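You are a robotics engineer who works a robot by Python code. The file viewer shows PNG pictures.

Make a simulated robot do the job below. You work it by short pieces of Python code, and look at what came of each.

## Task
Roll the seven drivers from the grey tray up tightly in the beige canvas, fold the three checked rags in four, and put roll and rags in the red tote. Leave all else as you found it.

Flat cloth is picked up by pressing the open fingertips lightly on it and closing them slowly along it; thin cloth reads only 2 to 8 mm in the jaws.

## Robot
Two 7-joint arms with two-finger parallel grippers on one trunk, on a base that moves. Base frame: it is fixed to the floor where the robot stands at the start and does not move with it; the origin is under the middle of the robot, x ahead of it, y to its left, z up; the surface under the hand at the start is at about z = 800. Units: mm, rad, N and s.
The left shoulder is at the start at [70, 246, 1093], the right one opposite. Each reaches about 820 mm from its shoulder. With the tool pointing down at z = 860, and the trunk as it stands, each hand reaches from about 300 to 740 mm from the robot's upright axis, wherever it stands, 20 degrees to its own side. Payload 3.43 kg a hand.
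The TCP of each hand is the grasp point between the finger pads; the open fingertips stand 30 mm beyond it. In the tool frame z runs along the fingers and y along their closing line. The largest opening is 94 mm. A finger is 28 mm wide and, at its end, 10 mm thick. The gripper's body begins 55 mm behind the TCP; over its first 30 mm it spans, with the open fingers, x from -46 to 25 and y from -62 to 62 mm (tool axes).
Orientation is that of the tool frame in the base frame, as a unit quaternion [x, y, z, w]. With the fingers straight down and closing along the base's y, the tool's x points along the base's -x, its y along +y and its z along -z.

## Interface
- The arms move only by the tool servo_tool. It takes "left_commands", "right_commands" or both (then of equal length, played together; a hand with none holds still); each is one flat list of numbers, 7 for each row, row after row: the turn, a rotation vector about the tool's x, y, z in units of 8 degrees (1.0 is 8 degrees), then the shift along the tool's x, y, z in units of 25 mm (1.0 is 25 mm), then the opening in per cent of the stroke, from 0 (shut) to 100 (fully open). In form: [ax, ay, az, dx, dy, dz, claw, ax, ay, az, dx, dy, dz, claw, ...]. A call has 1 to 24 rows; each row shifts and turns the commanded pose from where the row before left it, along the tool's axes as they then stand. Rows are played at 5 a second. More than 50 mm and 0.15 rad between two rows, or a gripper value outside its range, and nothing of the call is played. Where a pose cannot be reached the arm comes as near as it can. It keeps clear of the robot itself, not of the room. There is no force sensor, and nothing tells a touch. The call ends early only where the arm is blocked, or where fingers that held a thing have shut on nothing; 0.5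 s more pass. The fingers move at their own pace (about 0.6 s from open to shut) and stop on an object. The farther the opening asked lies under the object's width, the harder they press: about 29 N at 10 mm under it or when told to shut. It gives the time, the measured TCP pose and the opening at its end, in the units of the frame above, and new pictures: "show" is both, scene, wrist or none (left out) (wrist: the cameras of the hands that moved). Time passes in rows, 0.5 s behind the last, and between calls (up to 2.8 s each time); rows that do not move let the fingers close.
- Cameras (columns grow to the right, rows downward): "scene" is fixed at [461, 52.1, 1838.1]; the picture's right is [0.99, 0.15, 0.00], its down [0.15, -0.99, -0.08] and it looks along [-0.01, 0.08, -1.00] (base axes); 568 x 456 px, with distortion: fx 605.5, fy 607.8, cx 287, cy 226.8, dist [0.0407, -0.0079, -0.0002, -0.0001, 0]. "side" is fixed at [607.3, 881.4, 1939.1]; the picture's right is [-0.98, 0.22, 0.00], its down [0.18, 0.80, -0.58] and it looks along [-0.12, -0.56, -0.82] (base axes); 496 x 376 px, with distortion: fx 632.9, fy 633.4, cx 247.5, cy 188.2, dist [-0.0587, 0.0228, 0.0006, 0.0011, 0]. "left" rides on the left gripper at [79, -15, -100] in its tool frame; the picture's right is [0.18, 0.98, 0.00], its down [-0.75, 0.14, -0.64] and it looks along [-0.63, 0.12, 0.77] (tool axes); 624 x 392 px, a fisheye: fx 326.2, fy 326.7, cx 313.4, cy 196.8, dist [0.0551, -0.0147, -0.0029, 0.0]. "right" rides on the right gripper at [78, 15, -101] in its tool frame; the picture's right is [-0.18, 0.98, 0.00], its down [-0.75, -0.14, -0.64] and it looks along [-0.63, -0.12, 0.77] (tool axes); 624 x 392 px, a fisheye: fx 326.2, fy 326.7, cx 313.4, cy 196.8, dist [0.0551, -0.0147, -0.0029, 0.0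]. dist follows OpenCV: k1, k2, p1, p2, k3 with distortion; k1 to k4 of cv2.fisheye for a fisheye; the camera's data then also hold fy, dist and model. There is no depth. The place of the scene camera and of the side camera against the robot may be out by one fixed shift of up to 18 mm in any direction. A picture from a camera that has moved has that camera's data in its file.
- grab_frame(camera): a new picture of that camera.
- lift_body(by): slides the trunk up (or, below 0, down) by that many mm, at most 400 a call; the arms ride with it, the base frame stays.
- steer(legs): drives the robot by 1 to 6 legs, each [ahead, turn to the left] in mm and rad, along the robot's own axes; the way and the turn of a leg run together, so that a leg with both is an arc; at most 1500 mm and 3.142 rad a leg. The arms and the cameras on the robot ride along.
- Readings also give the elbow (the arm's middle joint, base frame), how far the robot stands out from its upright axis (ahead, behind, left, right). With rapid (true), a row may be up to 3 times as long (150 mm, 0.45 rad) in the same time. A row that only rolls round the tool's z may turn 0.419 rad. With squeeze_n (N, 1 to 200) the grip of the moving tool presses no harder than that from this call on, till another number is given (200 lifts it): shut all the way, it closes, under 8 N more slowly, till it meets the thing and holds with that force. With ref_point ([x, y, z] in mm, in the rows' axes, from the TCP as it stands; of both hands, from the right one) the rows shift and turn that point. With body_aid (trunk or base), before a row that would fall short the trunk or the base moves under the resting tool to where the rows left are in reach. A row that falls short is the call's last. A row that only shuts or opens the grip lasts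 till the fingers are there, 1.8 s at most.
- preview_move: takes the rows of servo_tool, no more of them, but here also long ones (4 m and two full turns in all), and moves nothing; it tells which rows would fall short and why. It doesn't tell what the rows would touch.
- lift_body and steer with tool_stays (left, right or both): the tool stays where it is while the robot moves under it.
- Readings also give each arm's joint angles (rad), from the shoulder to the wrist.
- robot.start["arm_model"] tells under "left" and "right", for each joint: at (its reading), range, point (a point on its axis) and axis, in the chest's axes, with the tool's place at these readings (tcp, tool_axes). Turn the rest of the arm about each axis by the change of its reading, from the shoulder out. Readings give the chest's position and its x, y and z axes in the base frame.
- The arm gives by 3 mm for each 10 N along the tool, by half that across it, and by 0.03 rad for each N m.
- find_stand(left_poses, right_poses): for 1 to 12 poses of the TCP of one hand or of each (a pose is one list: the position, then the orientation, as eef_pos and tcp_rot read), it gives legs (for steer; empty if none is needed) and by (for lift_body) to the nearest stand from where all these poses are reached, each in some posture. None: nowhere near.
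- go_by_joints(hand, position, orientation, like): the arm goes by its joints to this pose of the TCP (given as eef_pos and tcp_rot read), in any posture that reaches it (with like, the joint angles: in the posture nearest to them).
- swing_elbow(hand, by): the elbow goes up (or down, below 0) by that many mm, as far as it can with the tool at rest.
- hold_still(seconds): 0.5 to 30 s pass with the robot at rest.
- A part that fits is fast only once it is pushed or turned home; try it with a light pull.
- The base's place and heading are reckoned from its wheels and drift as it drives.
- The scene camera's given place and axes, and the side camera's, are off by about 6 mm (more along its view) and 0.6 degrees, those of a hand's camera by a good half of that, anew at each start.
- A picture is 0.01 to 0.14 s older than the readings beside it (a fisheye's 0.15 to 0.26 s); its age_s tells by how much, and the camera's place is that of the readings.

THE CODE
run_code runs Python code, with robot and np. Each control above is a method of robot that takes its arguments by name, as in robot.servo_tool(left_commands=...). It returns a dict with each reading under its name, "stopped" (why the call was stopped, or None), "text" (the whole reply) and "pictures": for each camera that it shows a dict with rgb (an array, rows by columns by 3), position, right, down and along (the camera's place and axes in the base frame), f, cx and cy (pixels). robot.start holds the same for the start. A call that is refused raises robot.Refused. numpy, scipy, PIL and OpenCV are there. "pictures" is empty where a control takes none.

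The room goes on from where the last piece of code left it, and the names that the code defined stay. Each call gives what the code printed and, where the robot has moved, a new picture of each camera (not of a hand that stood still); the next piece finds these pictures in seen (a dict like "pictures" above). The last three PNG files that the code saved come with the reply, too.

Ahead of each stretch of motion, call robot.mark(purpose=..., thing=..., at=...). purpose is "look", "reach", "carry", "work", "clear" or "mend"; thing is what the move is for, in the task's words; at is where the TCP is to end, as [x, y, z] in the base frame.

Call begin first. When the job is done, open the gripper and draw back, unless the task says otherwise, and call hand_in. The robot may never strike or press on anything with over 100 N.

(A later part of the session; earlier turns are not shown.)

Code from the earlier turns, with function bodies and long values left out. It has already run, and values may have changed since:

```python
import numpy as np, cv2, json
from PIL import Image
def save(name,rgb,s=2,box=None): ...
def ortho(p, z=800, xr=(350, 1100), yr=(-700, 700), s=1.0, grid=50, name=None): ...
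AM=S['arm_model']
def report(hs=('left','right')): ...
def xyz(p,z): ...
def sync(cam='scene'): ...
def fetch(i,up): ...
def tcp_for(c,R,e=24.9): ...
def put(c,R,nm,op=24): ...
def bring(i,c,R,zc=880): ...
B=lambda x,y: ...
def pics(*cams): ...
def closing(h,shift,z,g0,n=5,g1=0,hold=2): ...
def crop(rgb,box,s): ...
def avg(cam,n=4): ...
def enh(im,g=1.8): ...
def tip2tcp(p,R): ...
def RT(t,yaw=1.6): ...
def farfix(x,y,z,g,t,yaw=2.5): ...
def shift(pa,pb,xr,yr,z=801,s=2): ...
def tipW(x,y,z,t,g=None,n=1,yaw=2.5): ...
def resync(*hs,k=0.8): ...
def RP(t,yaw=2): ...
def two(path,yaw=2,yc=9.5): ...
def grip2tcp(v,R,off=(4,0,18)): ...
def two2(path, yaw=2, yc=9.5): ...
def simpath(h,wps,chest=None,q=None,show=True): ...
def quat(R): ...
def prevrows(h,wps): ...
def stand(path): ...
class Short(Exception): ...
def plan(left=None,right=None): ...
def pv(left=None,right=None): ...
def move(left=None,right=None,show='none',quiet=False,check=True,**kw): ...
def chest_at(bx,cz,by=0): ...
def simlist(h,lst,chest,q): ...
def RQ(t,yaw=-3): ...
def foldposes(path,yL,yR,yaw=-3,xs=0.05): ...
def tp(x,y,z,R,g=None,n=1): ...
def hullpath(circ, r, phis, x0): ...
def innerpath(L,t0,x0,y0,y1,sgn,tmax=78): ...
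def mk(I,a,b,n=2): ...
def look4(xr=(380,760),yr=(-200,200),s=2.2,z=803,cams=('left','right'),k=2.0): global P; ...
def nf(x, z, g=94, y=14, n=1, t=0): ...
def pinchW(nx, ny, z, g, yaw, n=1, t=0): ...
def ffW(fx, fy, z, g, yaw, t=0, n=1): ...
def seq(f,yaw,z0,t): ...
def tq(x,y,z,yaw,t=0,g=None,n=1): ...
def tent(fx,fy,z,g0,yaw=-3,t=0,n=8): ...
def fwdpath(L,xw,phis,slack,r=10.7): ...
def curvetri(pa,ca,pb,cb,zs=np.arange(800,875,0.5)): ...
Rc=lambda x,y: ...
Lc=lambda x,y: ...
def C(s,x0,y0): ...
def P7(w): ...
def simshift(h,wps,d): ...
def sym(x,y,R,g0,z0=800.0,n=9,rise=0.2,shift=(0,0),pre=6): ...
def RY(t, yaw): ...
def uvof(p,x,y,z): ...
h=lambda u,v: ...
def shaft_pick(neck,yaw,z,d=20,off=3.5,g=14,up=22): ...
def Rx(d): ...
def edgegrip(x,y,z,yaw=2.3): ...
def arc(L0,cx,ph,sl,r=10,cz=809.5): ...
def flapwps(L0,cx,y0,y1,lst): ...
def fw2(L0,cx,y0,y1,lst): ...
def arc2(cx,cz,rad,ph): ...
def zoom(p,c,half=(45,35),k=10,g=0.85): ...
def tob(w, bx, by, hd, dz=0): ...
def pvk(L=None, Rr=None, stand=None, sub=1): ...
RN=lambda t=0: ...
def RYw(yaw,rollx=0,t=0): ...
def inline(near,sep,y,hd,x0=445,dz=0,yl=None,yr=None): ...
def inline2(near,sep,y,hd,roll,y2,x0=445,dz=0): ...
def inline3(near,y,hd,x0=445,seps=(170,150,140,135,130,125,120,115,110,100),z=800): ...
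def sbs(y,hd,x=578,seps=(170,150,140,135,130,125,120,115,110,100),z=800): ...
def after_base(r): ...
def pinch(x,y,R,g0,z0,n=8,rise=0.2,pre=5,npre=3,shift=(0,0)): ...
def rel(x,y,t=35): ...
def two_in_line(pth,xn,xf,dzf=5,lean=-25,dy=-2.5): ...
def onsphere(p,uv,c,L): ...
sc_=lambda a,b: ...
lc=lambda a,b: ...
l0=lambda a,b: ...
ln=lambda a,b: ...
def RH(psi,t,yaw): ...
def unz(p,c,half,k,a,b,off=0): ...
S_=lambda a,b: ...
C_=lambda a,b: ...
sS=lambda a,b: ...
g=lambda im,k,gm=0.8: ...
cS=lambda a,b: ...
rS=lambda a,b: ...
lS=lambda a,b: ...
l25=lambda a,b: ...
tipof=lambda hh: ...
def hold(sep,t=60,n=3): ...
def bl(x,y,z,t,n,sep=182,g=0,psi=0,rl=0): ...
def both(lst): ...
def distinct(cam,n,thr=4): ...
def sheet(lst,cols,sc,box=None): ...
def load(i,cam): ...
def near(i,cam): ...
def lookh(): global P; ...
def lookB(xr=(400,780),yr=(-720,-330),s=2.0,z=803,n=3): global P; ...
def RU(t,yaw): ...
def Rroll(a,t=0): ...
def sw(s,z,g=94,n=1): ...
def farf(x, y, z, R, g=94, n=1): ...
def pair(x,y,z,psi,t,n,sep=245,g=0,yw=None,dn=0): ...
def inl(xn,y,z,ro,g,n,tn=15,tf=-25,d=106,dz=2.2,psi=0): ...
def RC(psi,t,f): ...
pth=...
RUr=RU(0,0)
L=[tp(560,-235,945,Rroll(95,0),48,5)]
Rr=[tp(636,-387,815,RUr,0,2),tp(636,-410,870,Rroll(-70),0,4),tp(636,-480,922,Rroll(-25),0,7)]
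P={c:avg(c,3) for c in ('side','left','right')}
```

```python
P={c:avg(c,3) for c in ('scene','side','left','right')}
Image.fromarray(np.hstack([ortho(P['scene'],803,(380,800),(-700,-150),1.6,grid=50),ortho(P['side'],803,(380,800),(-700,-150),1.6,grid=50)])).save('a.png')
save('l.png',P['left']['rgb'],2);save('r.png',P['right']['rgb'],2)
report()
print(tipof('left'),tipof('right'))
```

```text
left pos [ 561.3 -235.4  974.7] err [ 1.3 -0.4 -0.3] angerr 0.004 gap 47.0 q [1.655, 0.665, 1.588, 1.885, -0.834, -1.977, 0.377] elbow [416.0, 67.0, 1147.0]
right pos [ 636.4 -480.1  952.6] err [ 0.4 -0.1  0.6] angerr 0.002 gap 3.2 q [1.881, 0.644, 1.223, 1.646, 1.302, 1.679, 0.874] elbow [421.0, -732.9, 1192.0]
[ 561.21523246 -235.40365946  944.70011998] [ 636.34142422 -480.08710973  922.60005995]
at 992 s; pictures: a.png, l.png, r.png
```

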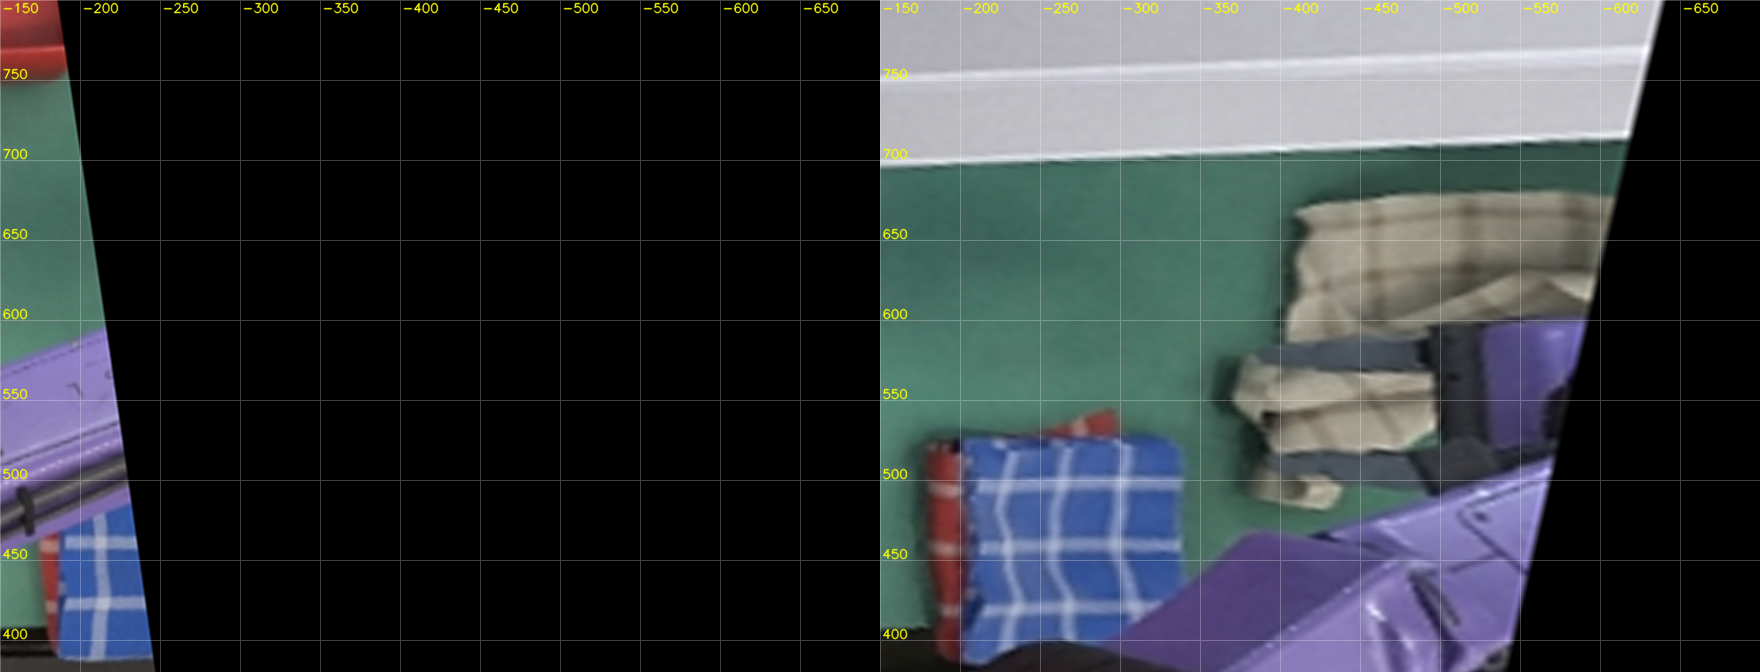

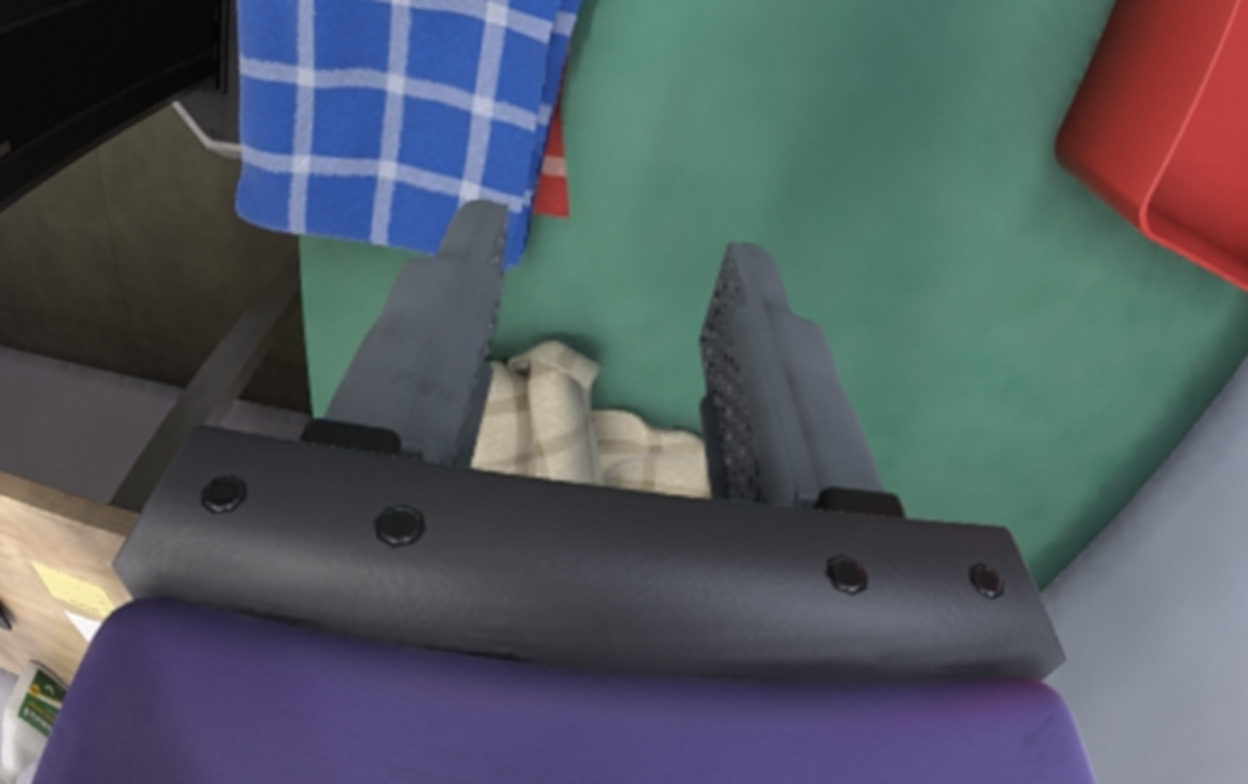

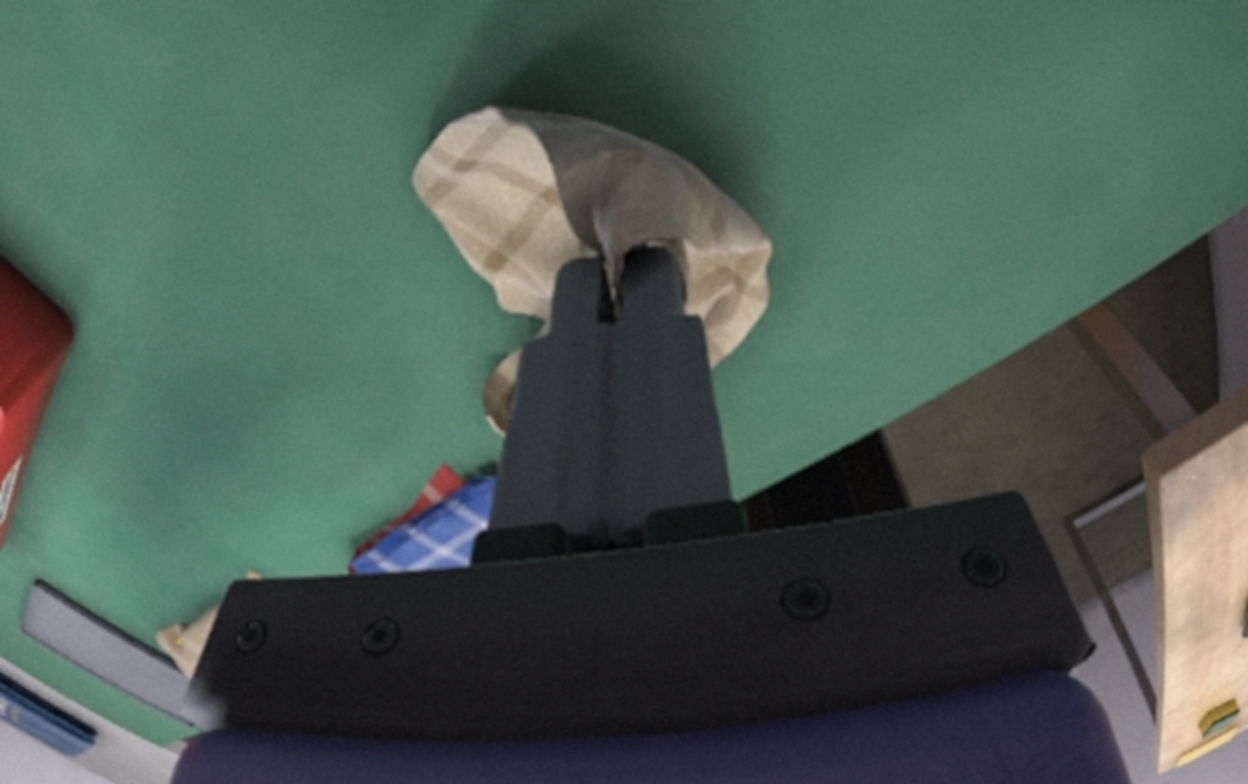

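```python
lookB((380,780),(-720,-300),2.0)
save('r.png',g(P['right']['rgb'],1,0.8),5,(180,30,420,250))
save('s.png',P['side']['rgb'],6,(170,0,330,110))
```

```text
at 992 s; pictures: c.png, r.png, s.png
```

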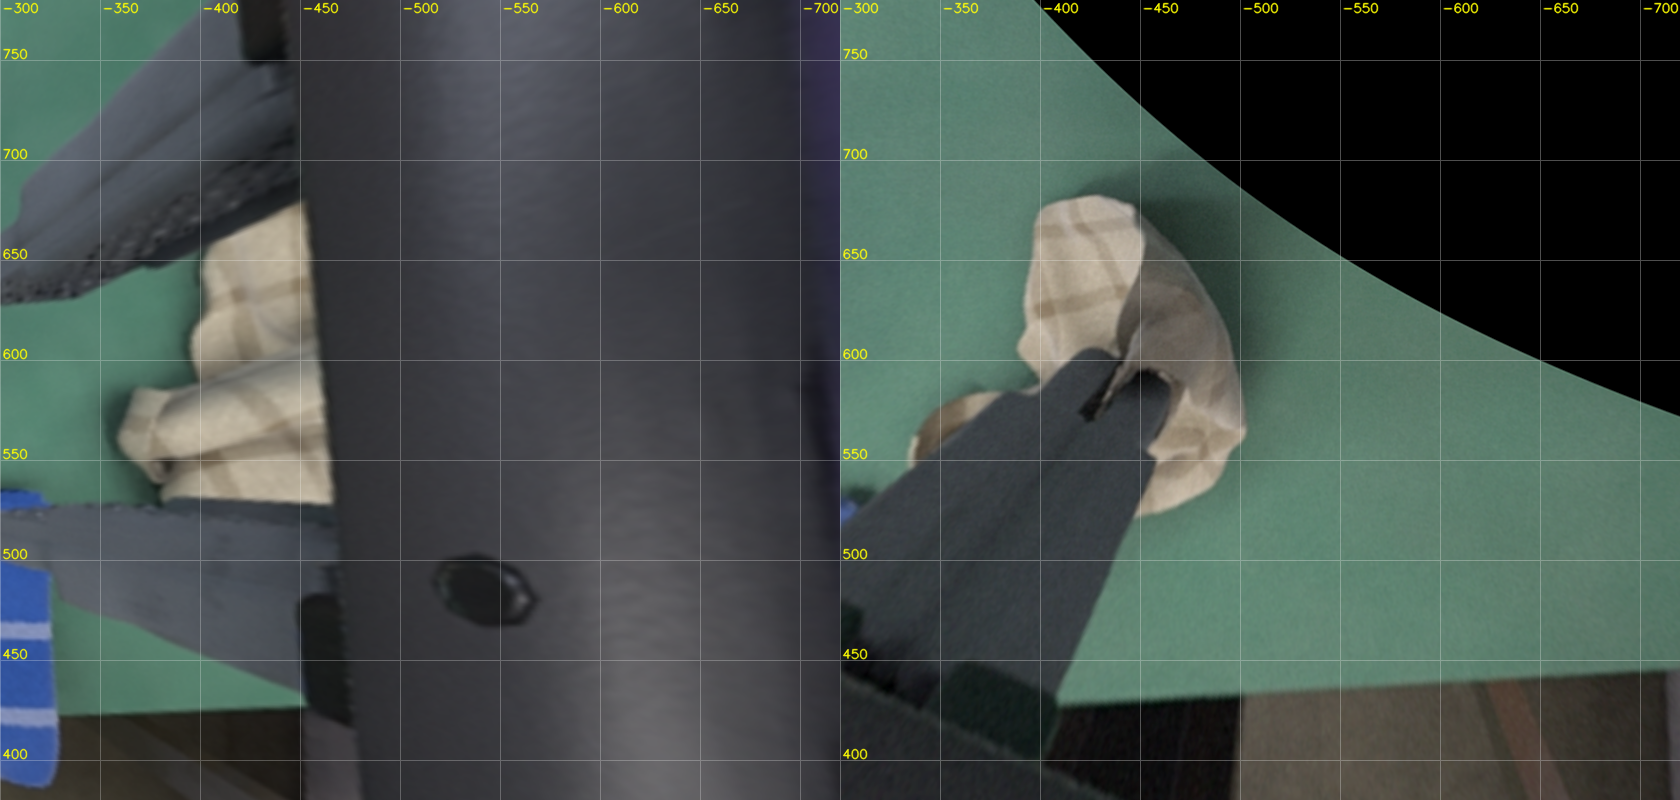

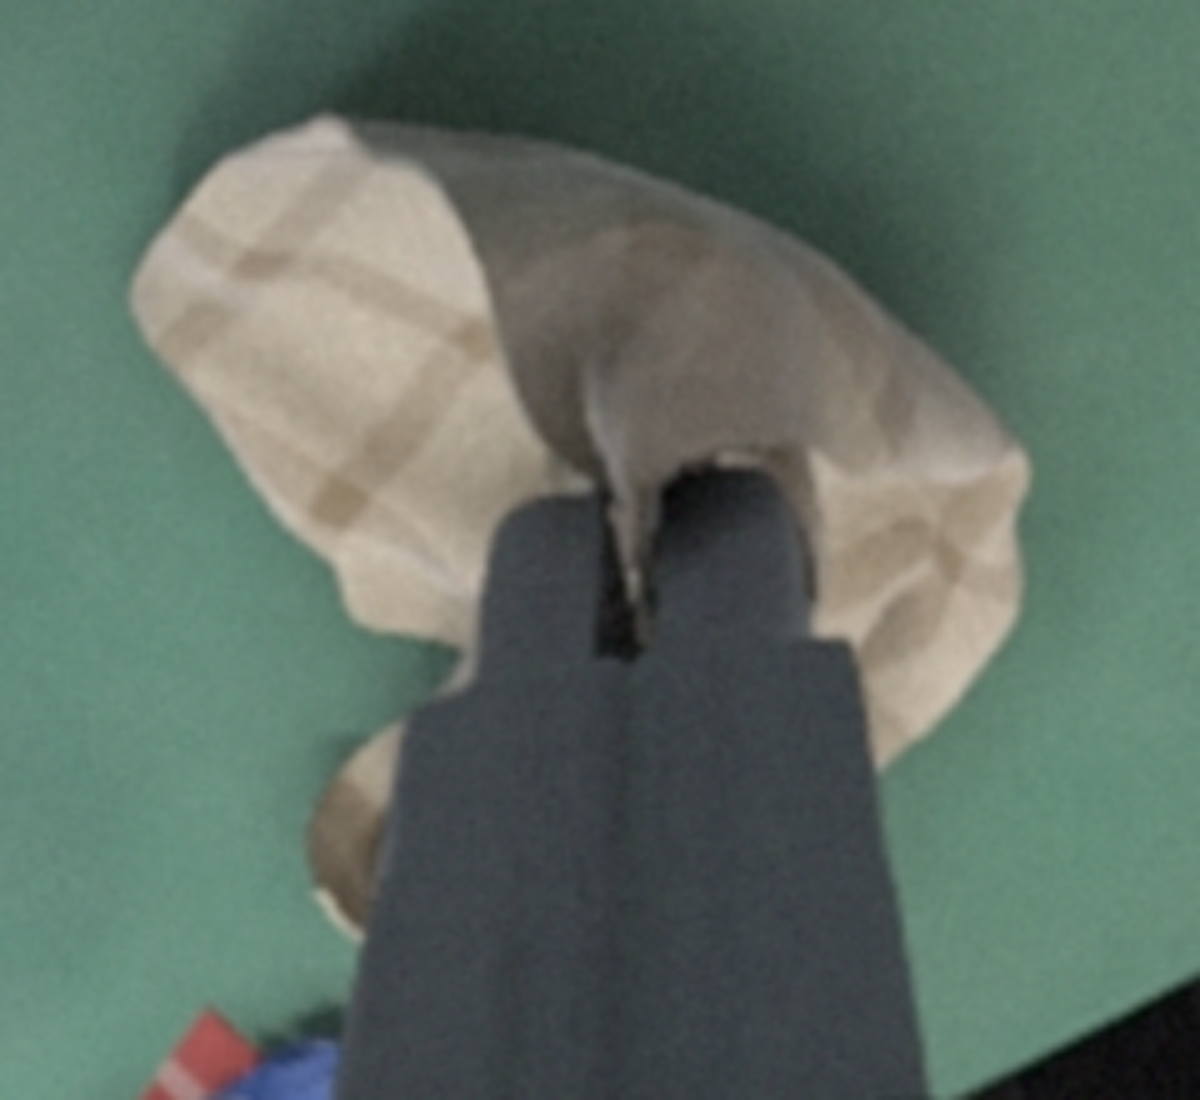

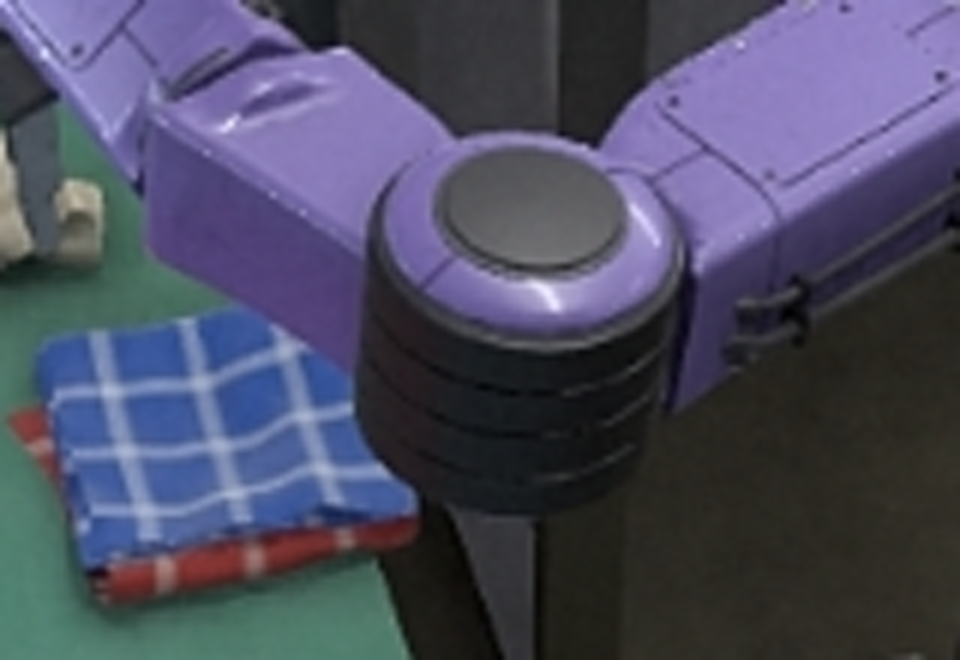

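```python
print(AM['right']['range'])
Rr=[tp(636,-515,912,Rroll(15),0,5),tp(638,-552,885,Rroll(55),0,5),tp(642,-585,845,Rroll(90),0,5)]
simpath('right',Rr)
L=[tp(610,-310,920,Rroll(93),47,6),tp(650,-385,880,Rroll(91),47,9)]
simpath('left',L)
print(pv(L,Rr))
```

```text
[[-1.15192, 2.96706], [-0.40143, 2.56563], [-2.56563, 2.56563], [0.03491, 2.51327], [-2.86234, 2.86234], [-2.86234, 2.86234], [-3.00197, 3.00197]]
right [ 636. -515.  942.] err 0.0 0.000 [1.91 0.72 1.15 1.68 1.32 1.63 0.14] elbow [ 407. -753. 1194.] wrist [ 636. -515. 1132.]
right [ 638. -552.  915.] err 0.1 0.000 [ 1.91  0.79  1.08  1.69  1.33  1.55 -0.6 ] elbow [ 396. -770. 1187.] wrist [ 638. -552. 1105.]
right [ 642. -585.  875.] err 0.1 0.000 [ 1.87  0.83  1.01  1.66  1.33  1.45 -1.24] elbow [ 390. -779. 1173.] wrist [ 642. -585. 1065.]
left [ 610. -310.  950.] err 0.0 0.000 [ 1.59  0.36  1.59  1.55 -0.92 -1.95  0.29] elbow [ 453.  -13. 1131.] wrist [ 610. -310. 1140.]
left [ 650. -385.  910.] err 0.0 0.000 [ 1.5   0.04  1.59  1.12 -1.04 -1.89  0.12] elbow [ 463. -106. 1106.] wrist [ 650. -385. 1100.]
every row is in reach
at 992 s; pictures: scene, side
```

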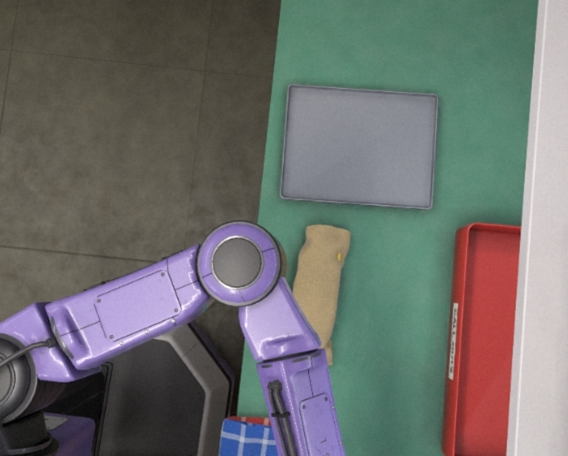

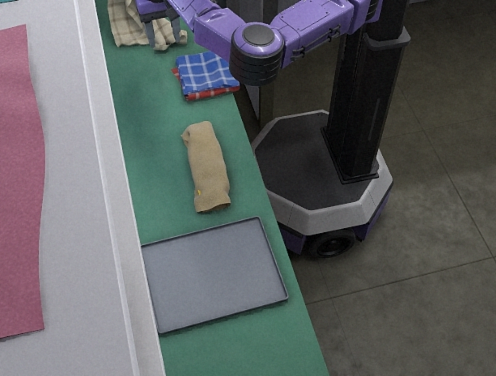

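```python
robot.mark(purpose='mend',thing='cream checked rag',at=[642,-580,880])
Rr=[tp(636,-515,912,Rroll(15),0,5),tp(638,-550,887,Rroll(55),0,5),tp(642,-580,850,Rroll(90),0,5)]
L=[tp(610,-305,920,Rroll(93),47,6),tp(648,-372,875,Rroll(91),47,9)]
move(left=L,right=Rr)
lookB((420,780),(-680,-300),2.2)
save('l.png',P['left']['rgb'],2);save('r.png',g(P['right']['rgb'],1,0.85),2)
```

```text
rows 15 t 995.9
left pos [ 648.  -372.   905.2] err [0.  0.  0.2] angerr 0.007 gap 47.0 q [1.485, 0.086, 1.593, 1.171, -1.047, -1.89, 0.129] elbow [463.0, -93.0, 1104.0]
right pos [ 642.5 -580.1  880.2] err [ 0.5 -0.1  0.2] angerr 0.005 gap 3.2 q [1.868, 0.826, 1.021, 1.656, 1.335, 1.459, -1.239] elbow [392.0, -777.0, 1176.0]
at 996 s; pictures: scene, right, left, side, c.png, l.png, r.png
```

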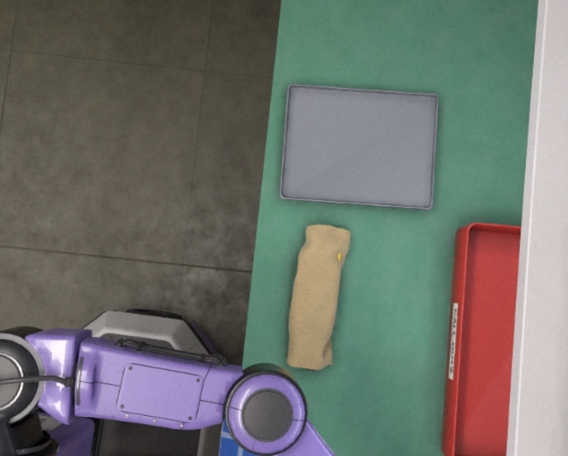

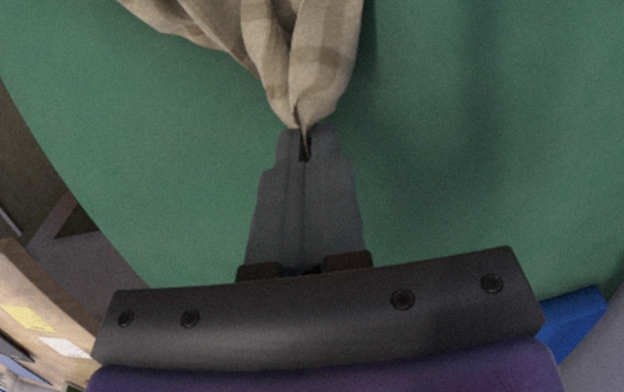

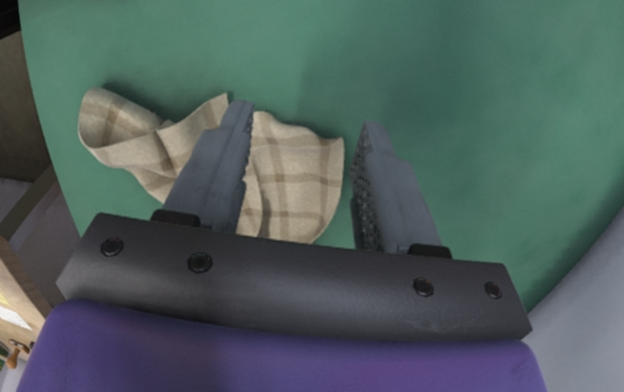

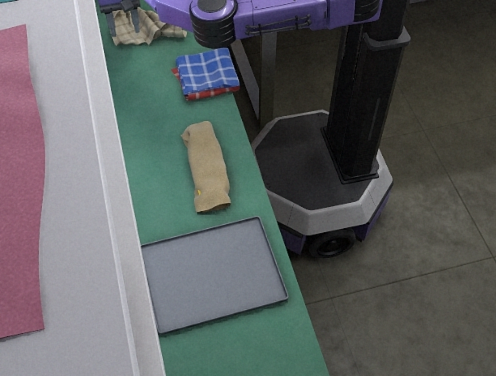

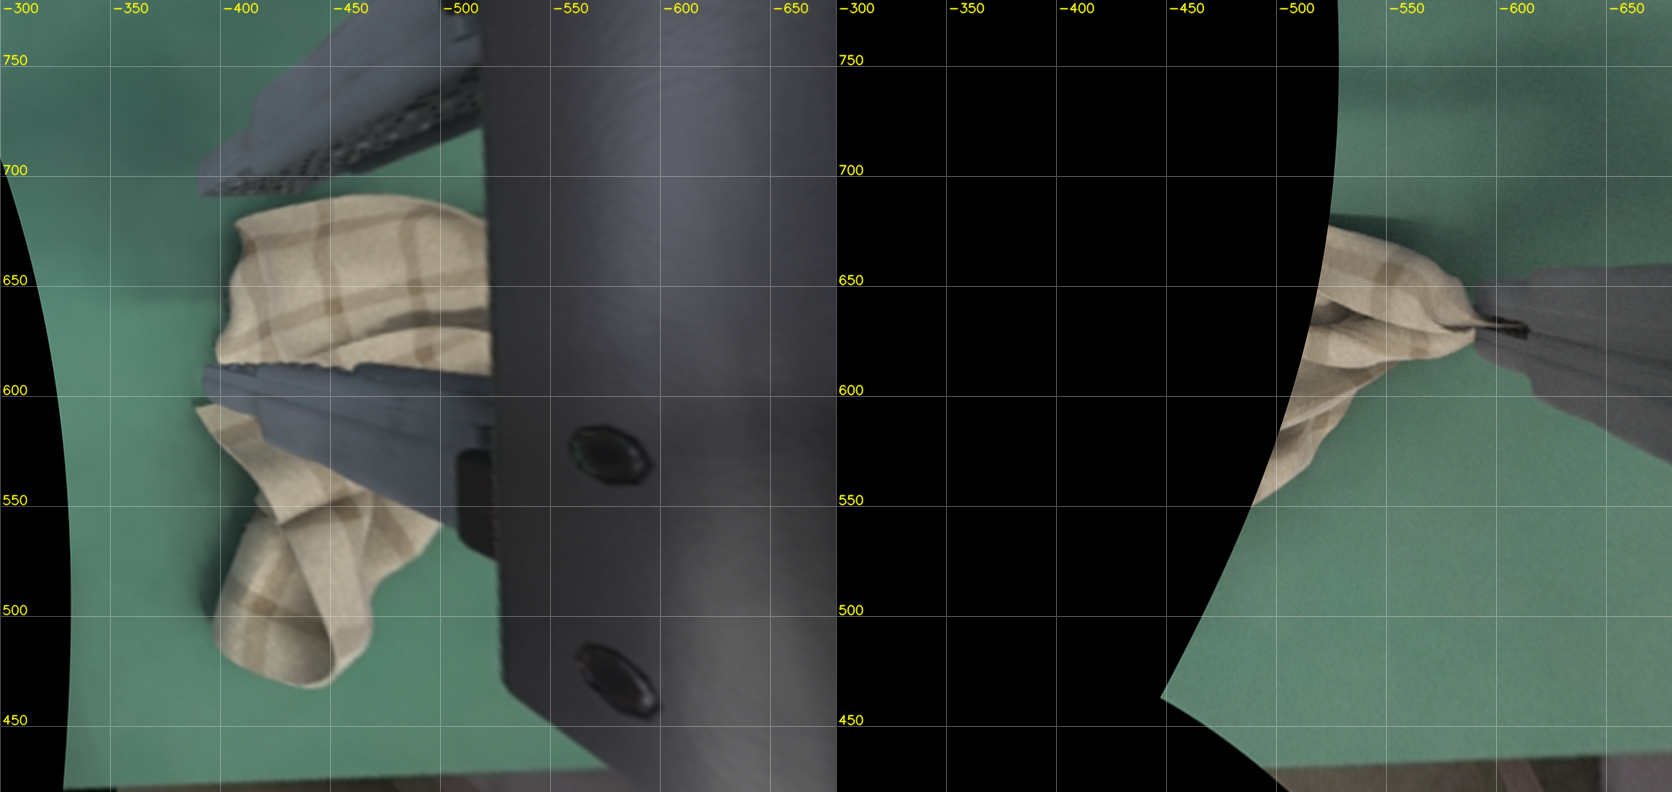

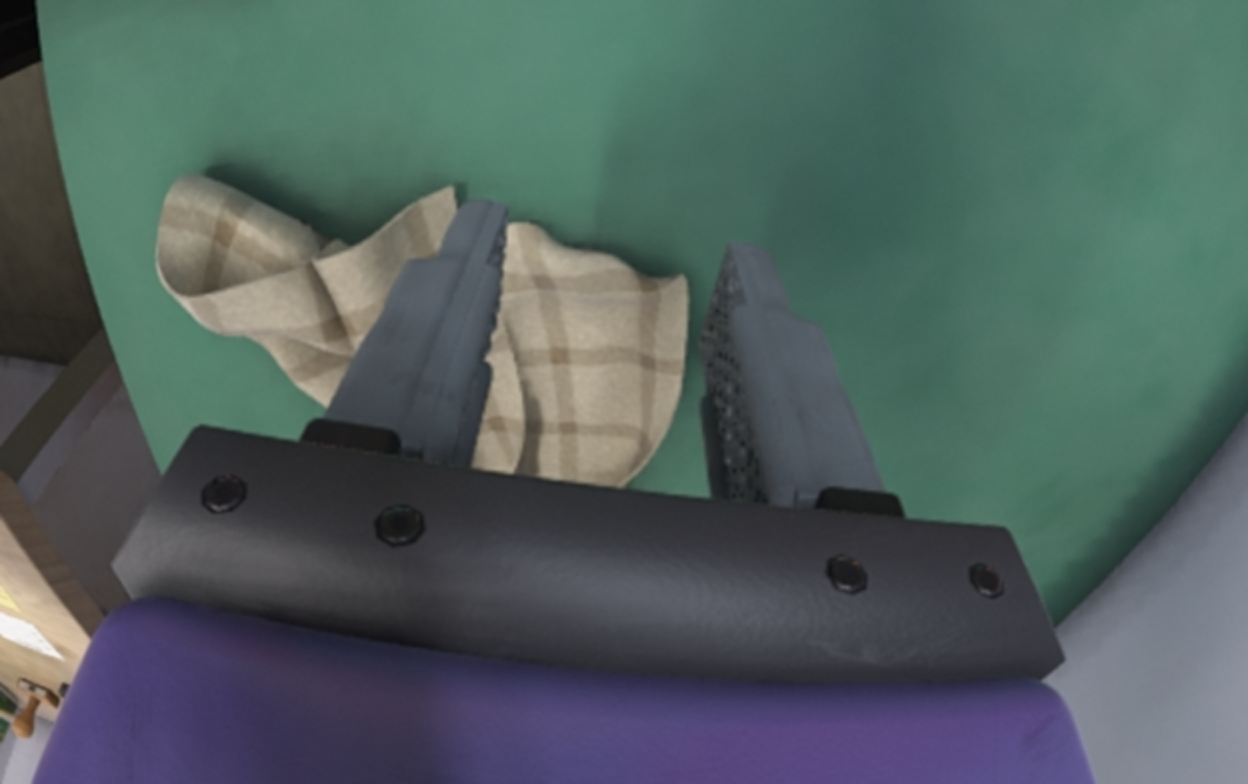

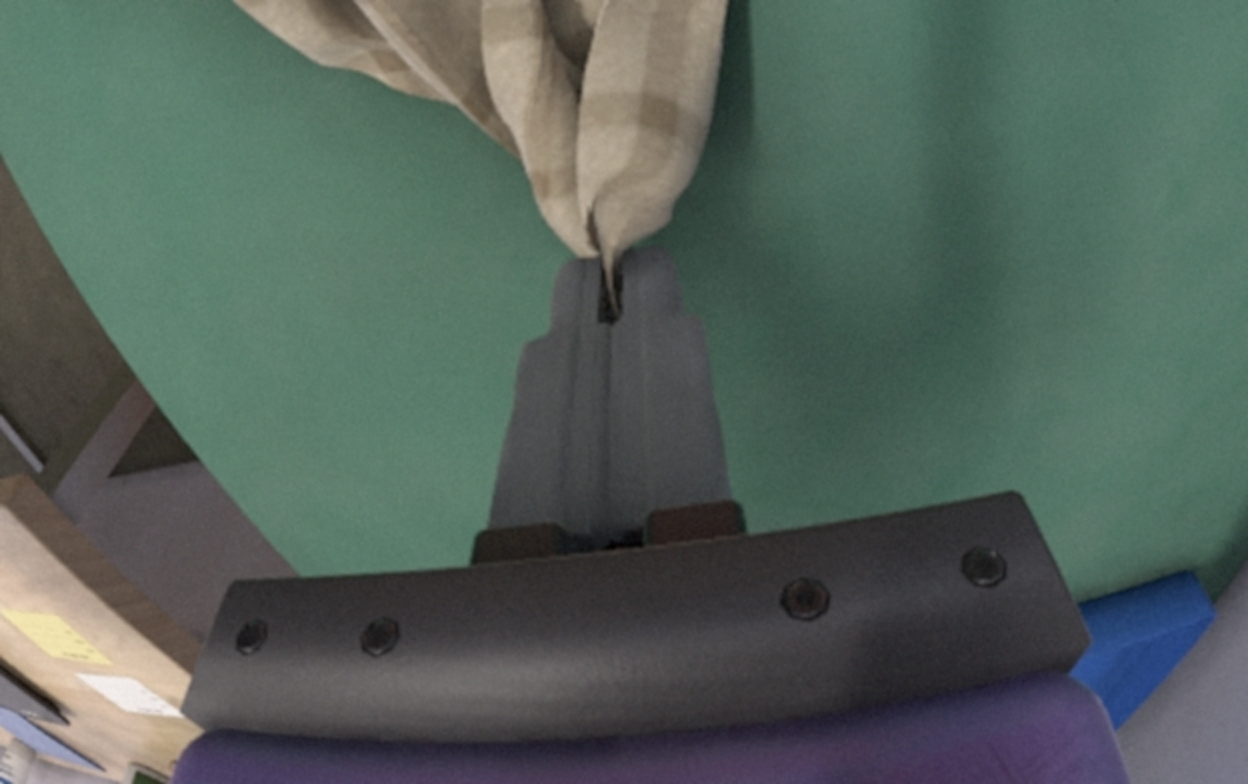

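```python
P={c:avg(c,6) for c in ('side','left','right')}
save('l.png',P['left']['rgb'],8,(225,90,365,255))
save('r.png',g(P['right']['rgb'],1,0.85),6,(180,0,400,175))
save('s.png',P['side']['rgb'],12,(100,0,200,60))
```

```text
at 996 s; pictures: l.png, r.png, s.png
```

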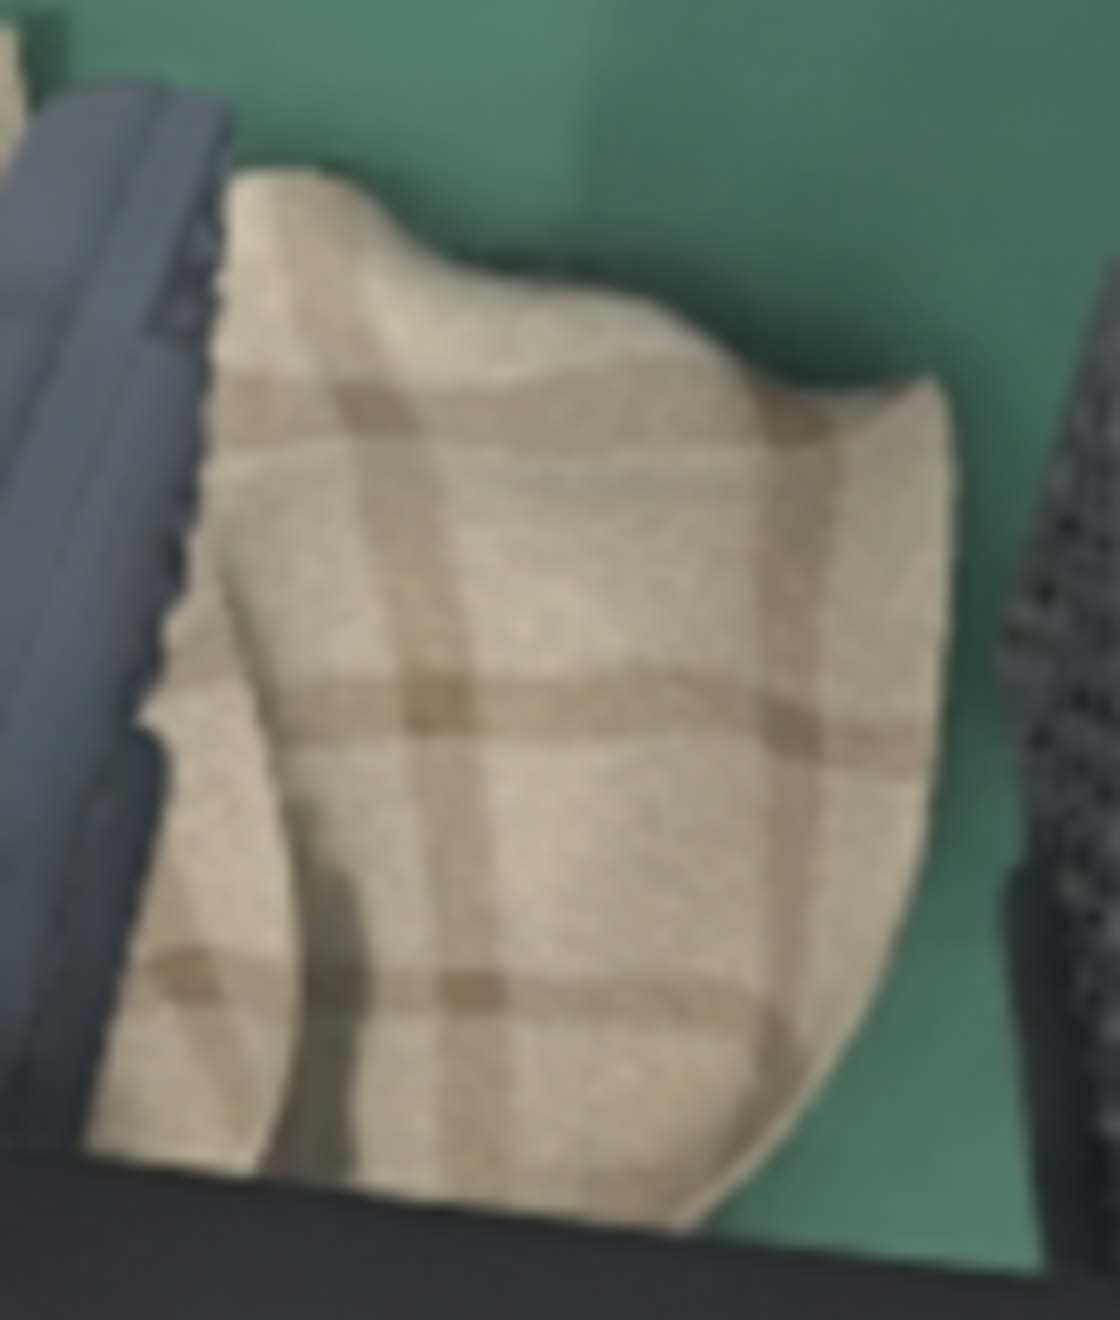

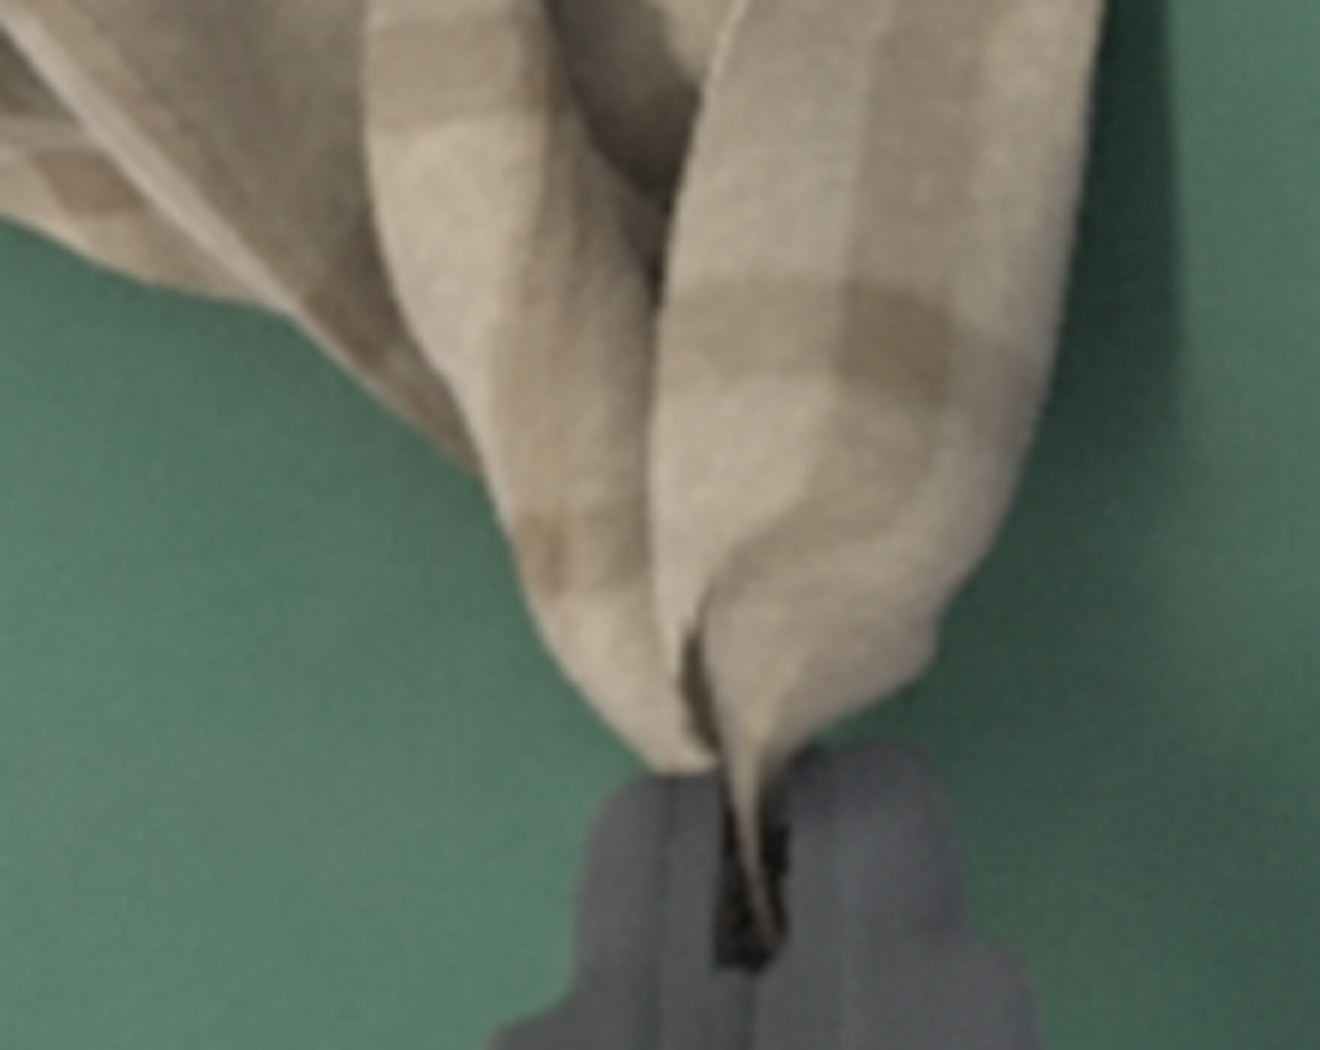

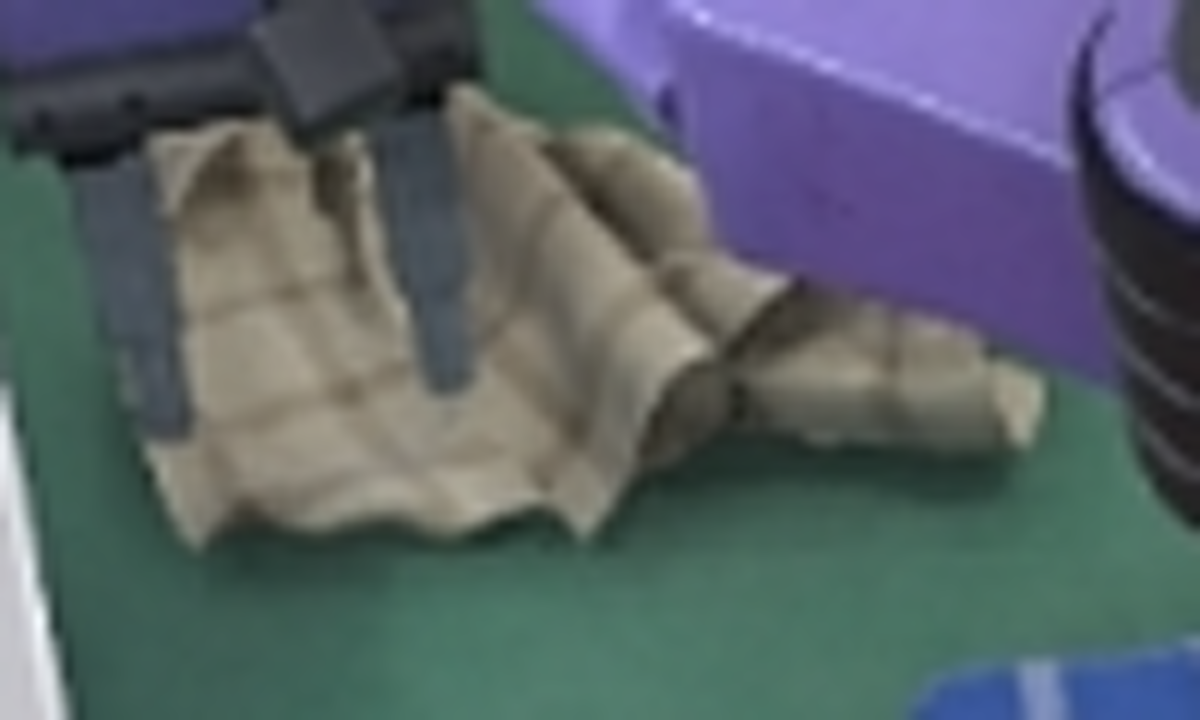

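```python
robot.mark(purpose='mend',thing='cream checked rag',at=[628,-632,865])
move(left=[tp(646,-395,868,Rroll(91),47,8)],right=[tp(628,-632,838,Rroll(90),0,8)])
lookB((420,780),(-680,-300),2.2)
save('l.png',P['left']['rgb'],6,(205,80,385,255))
save('s.png',P['side']['rgb'],12,(100,0,200,60))
```

```text
rows 8 t 997.9
left pos [ 646.  -395.6  898.1] err [ 0.  -0.6  0.1] angerr 0.007 gap 47.0 q [1.494, 0.007, 1.58, 1.094, -1.038, -1.88, 0.127] elbow [462.0, -116.0, 1099.0]
right pos [ 628.2 -631.7  868. ] err [0.2 0.3 0. ] angerr 0.003 gap 3.2 q [1.904, 0.967, 0.969, 1.709, 1.306, 1.456, -1.323] elbow [362.0, -806.0, 1166.0]
at 998 s; pictures: scene, right, left, side, c.png, l.png, s.png
```

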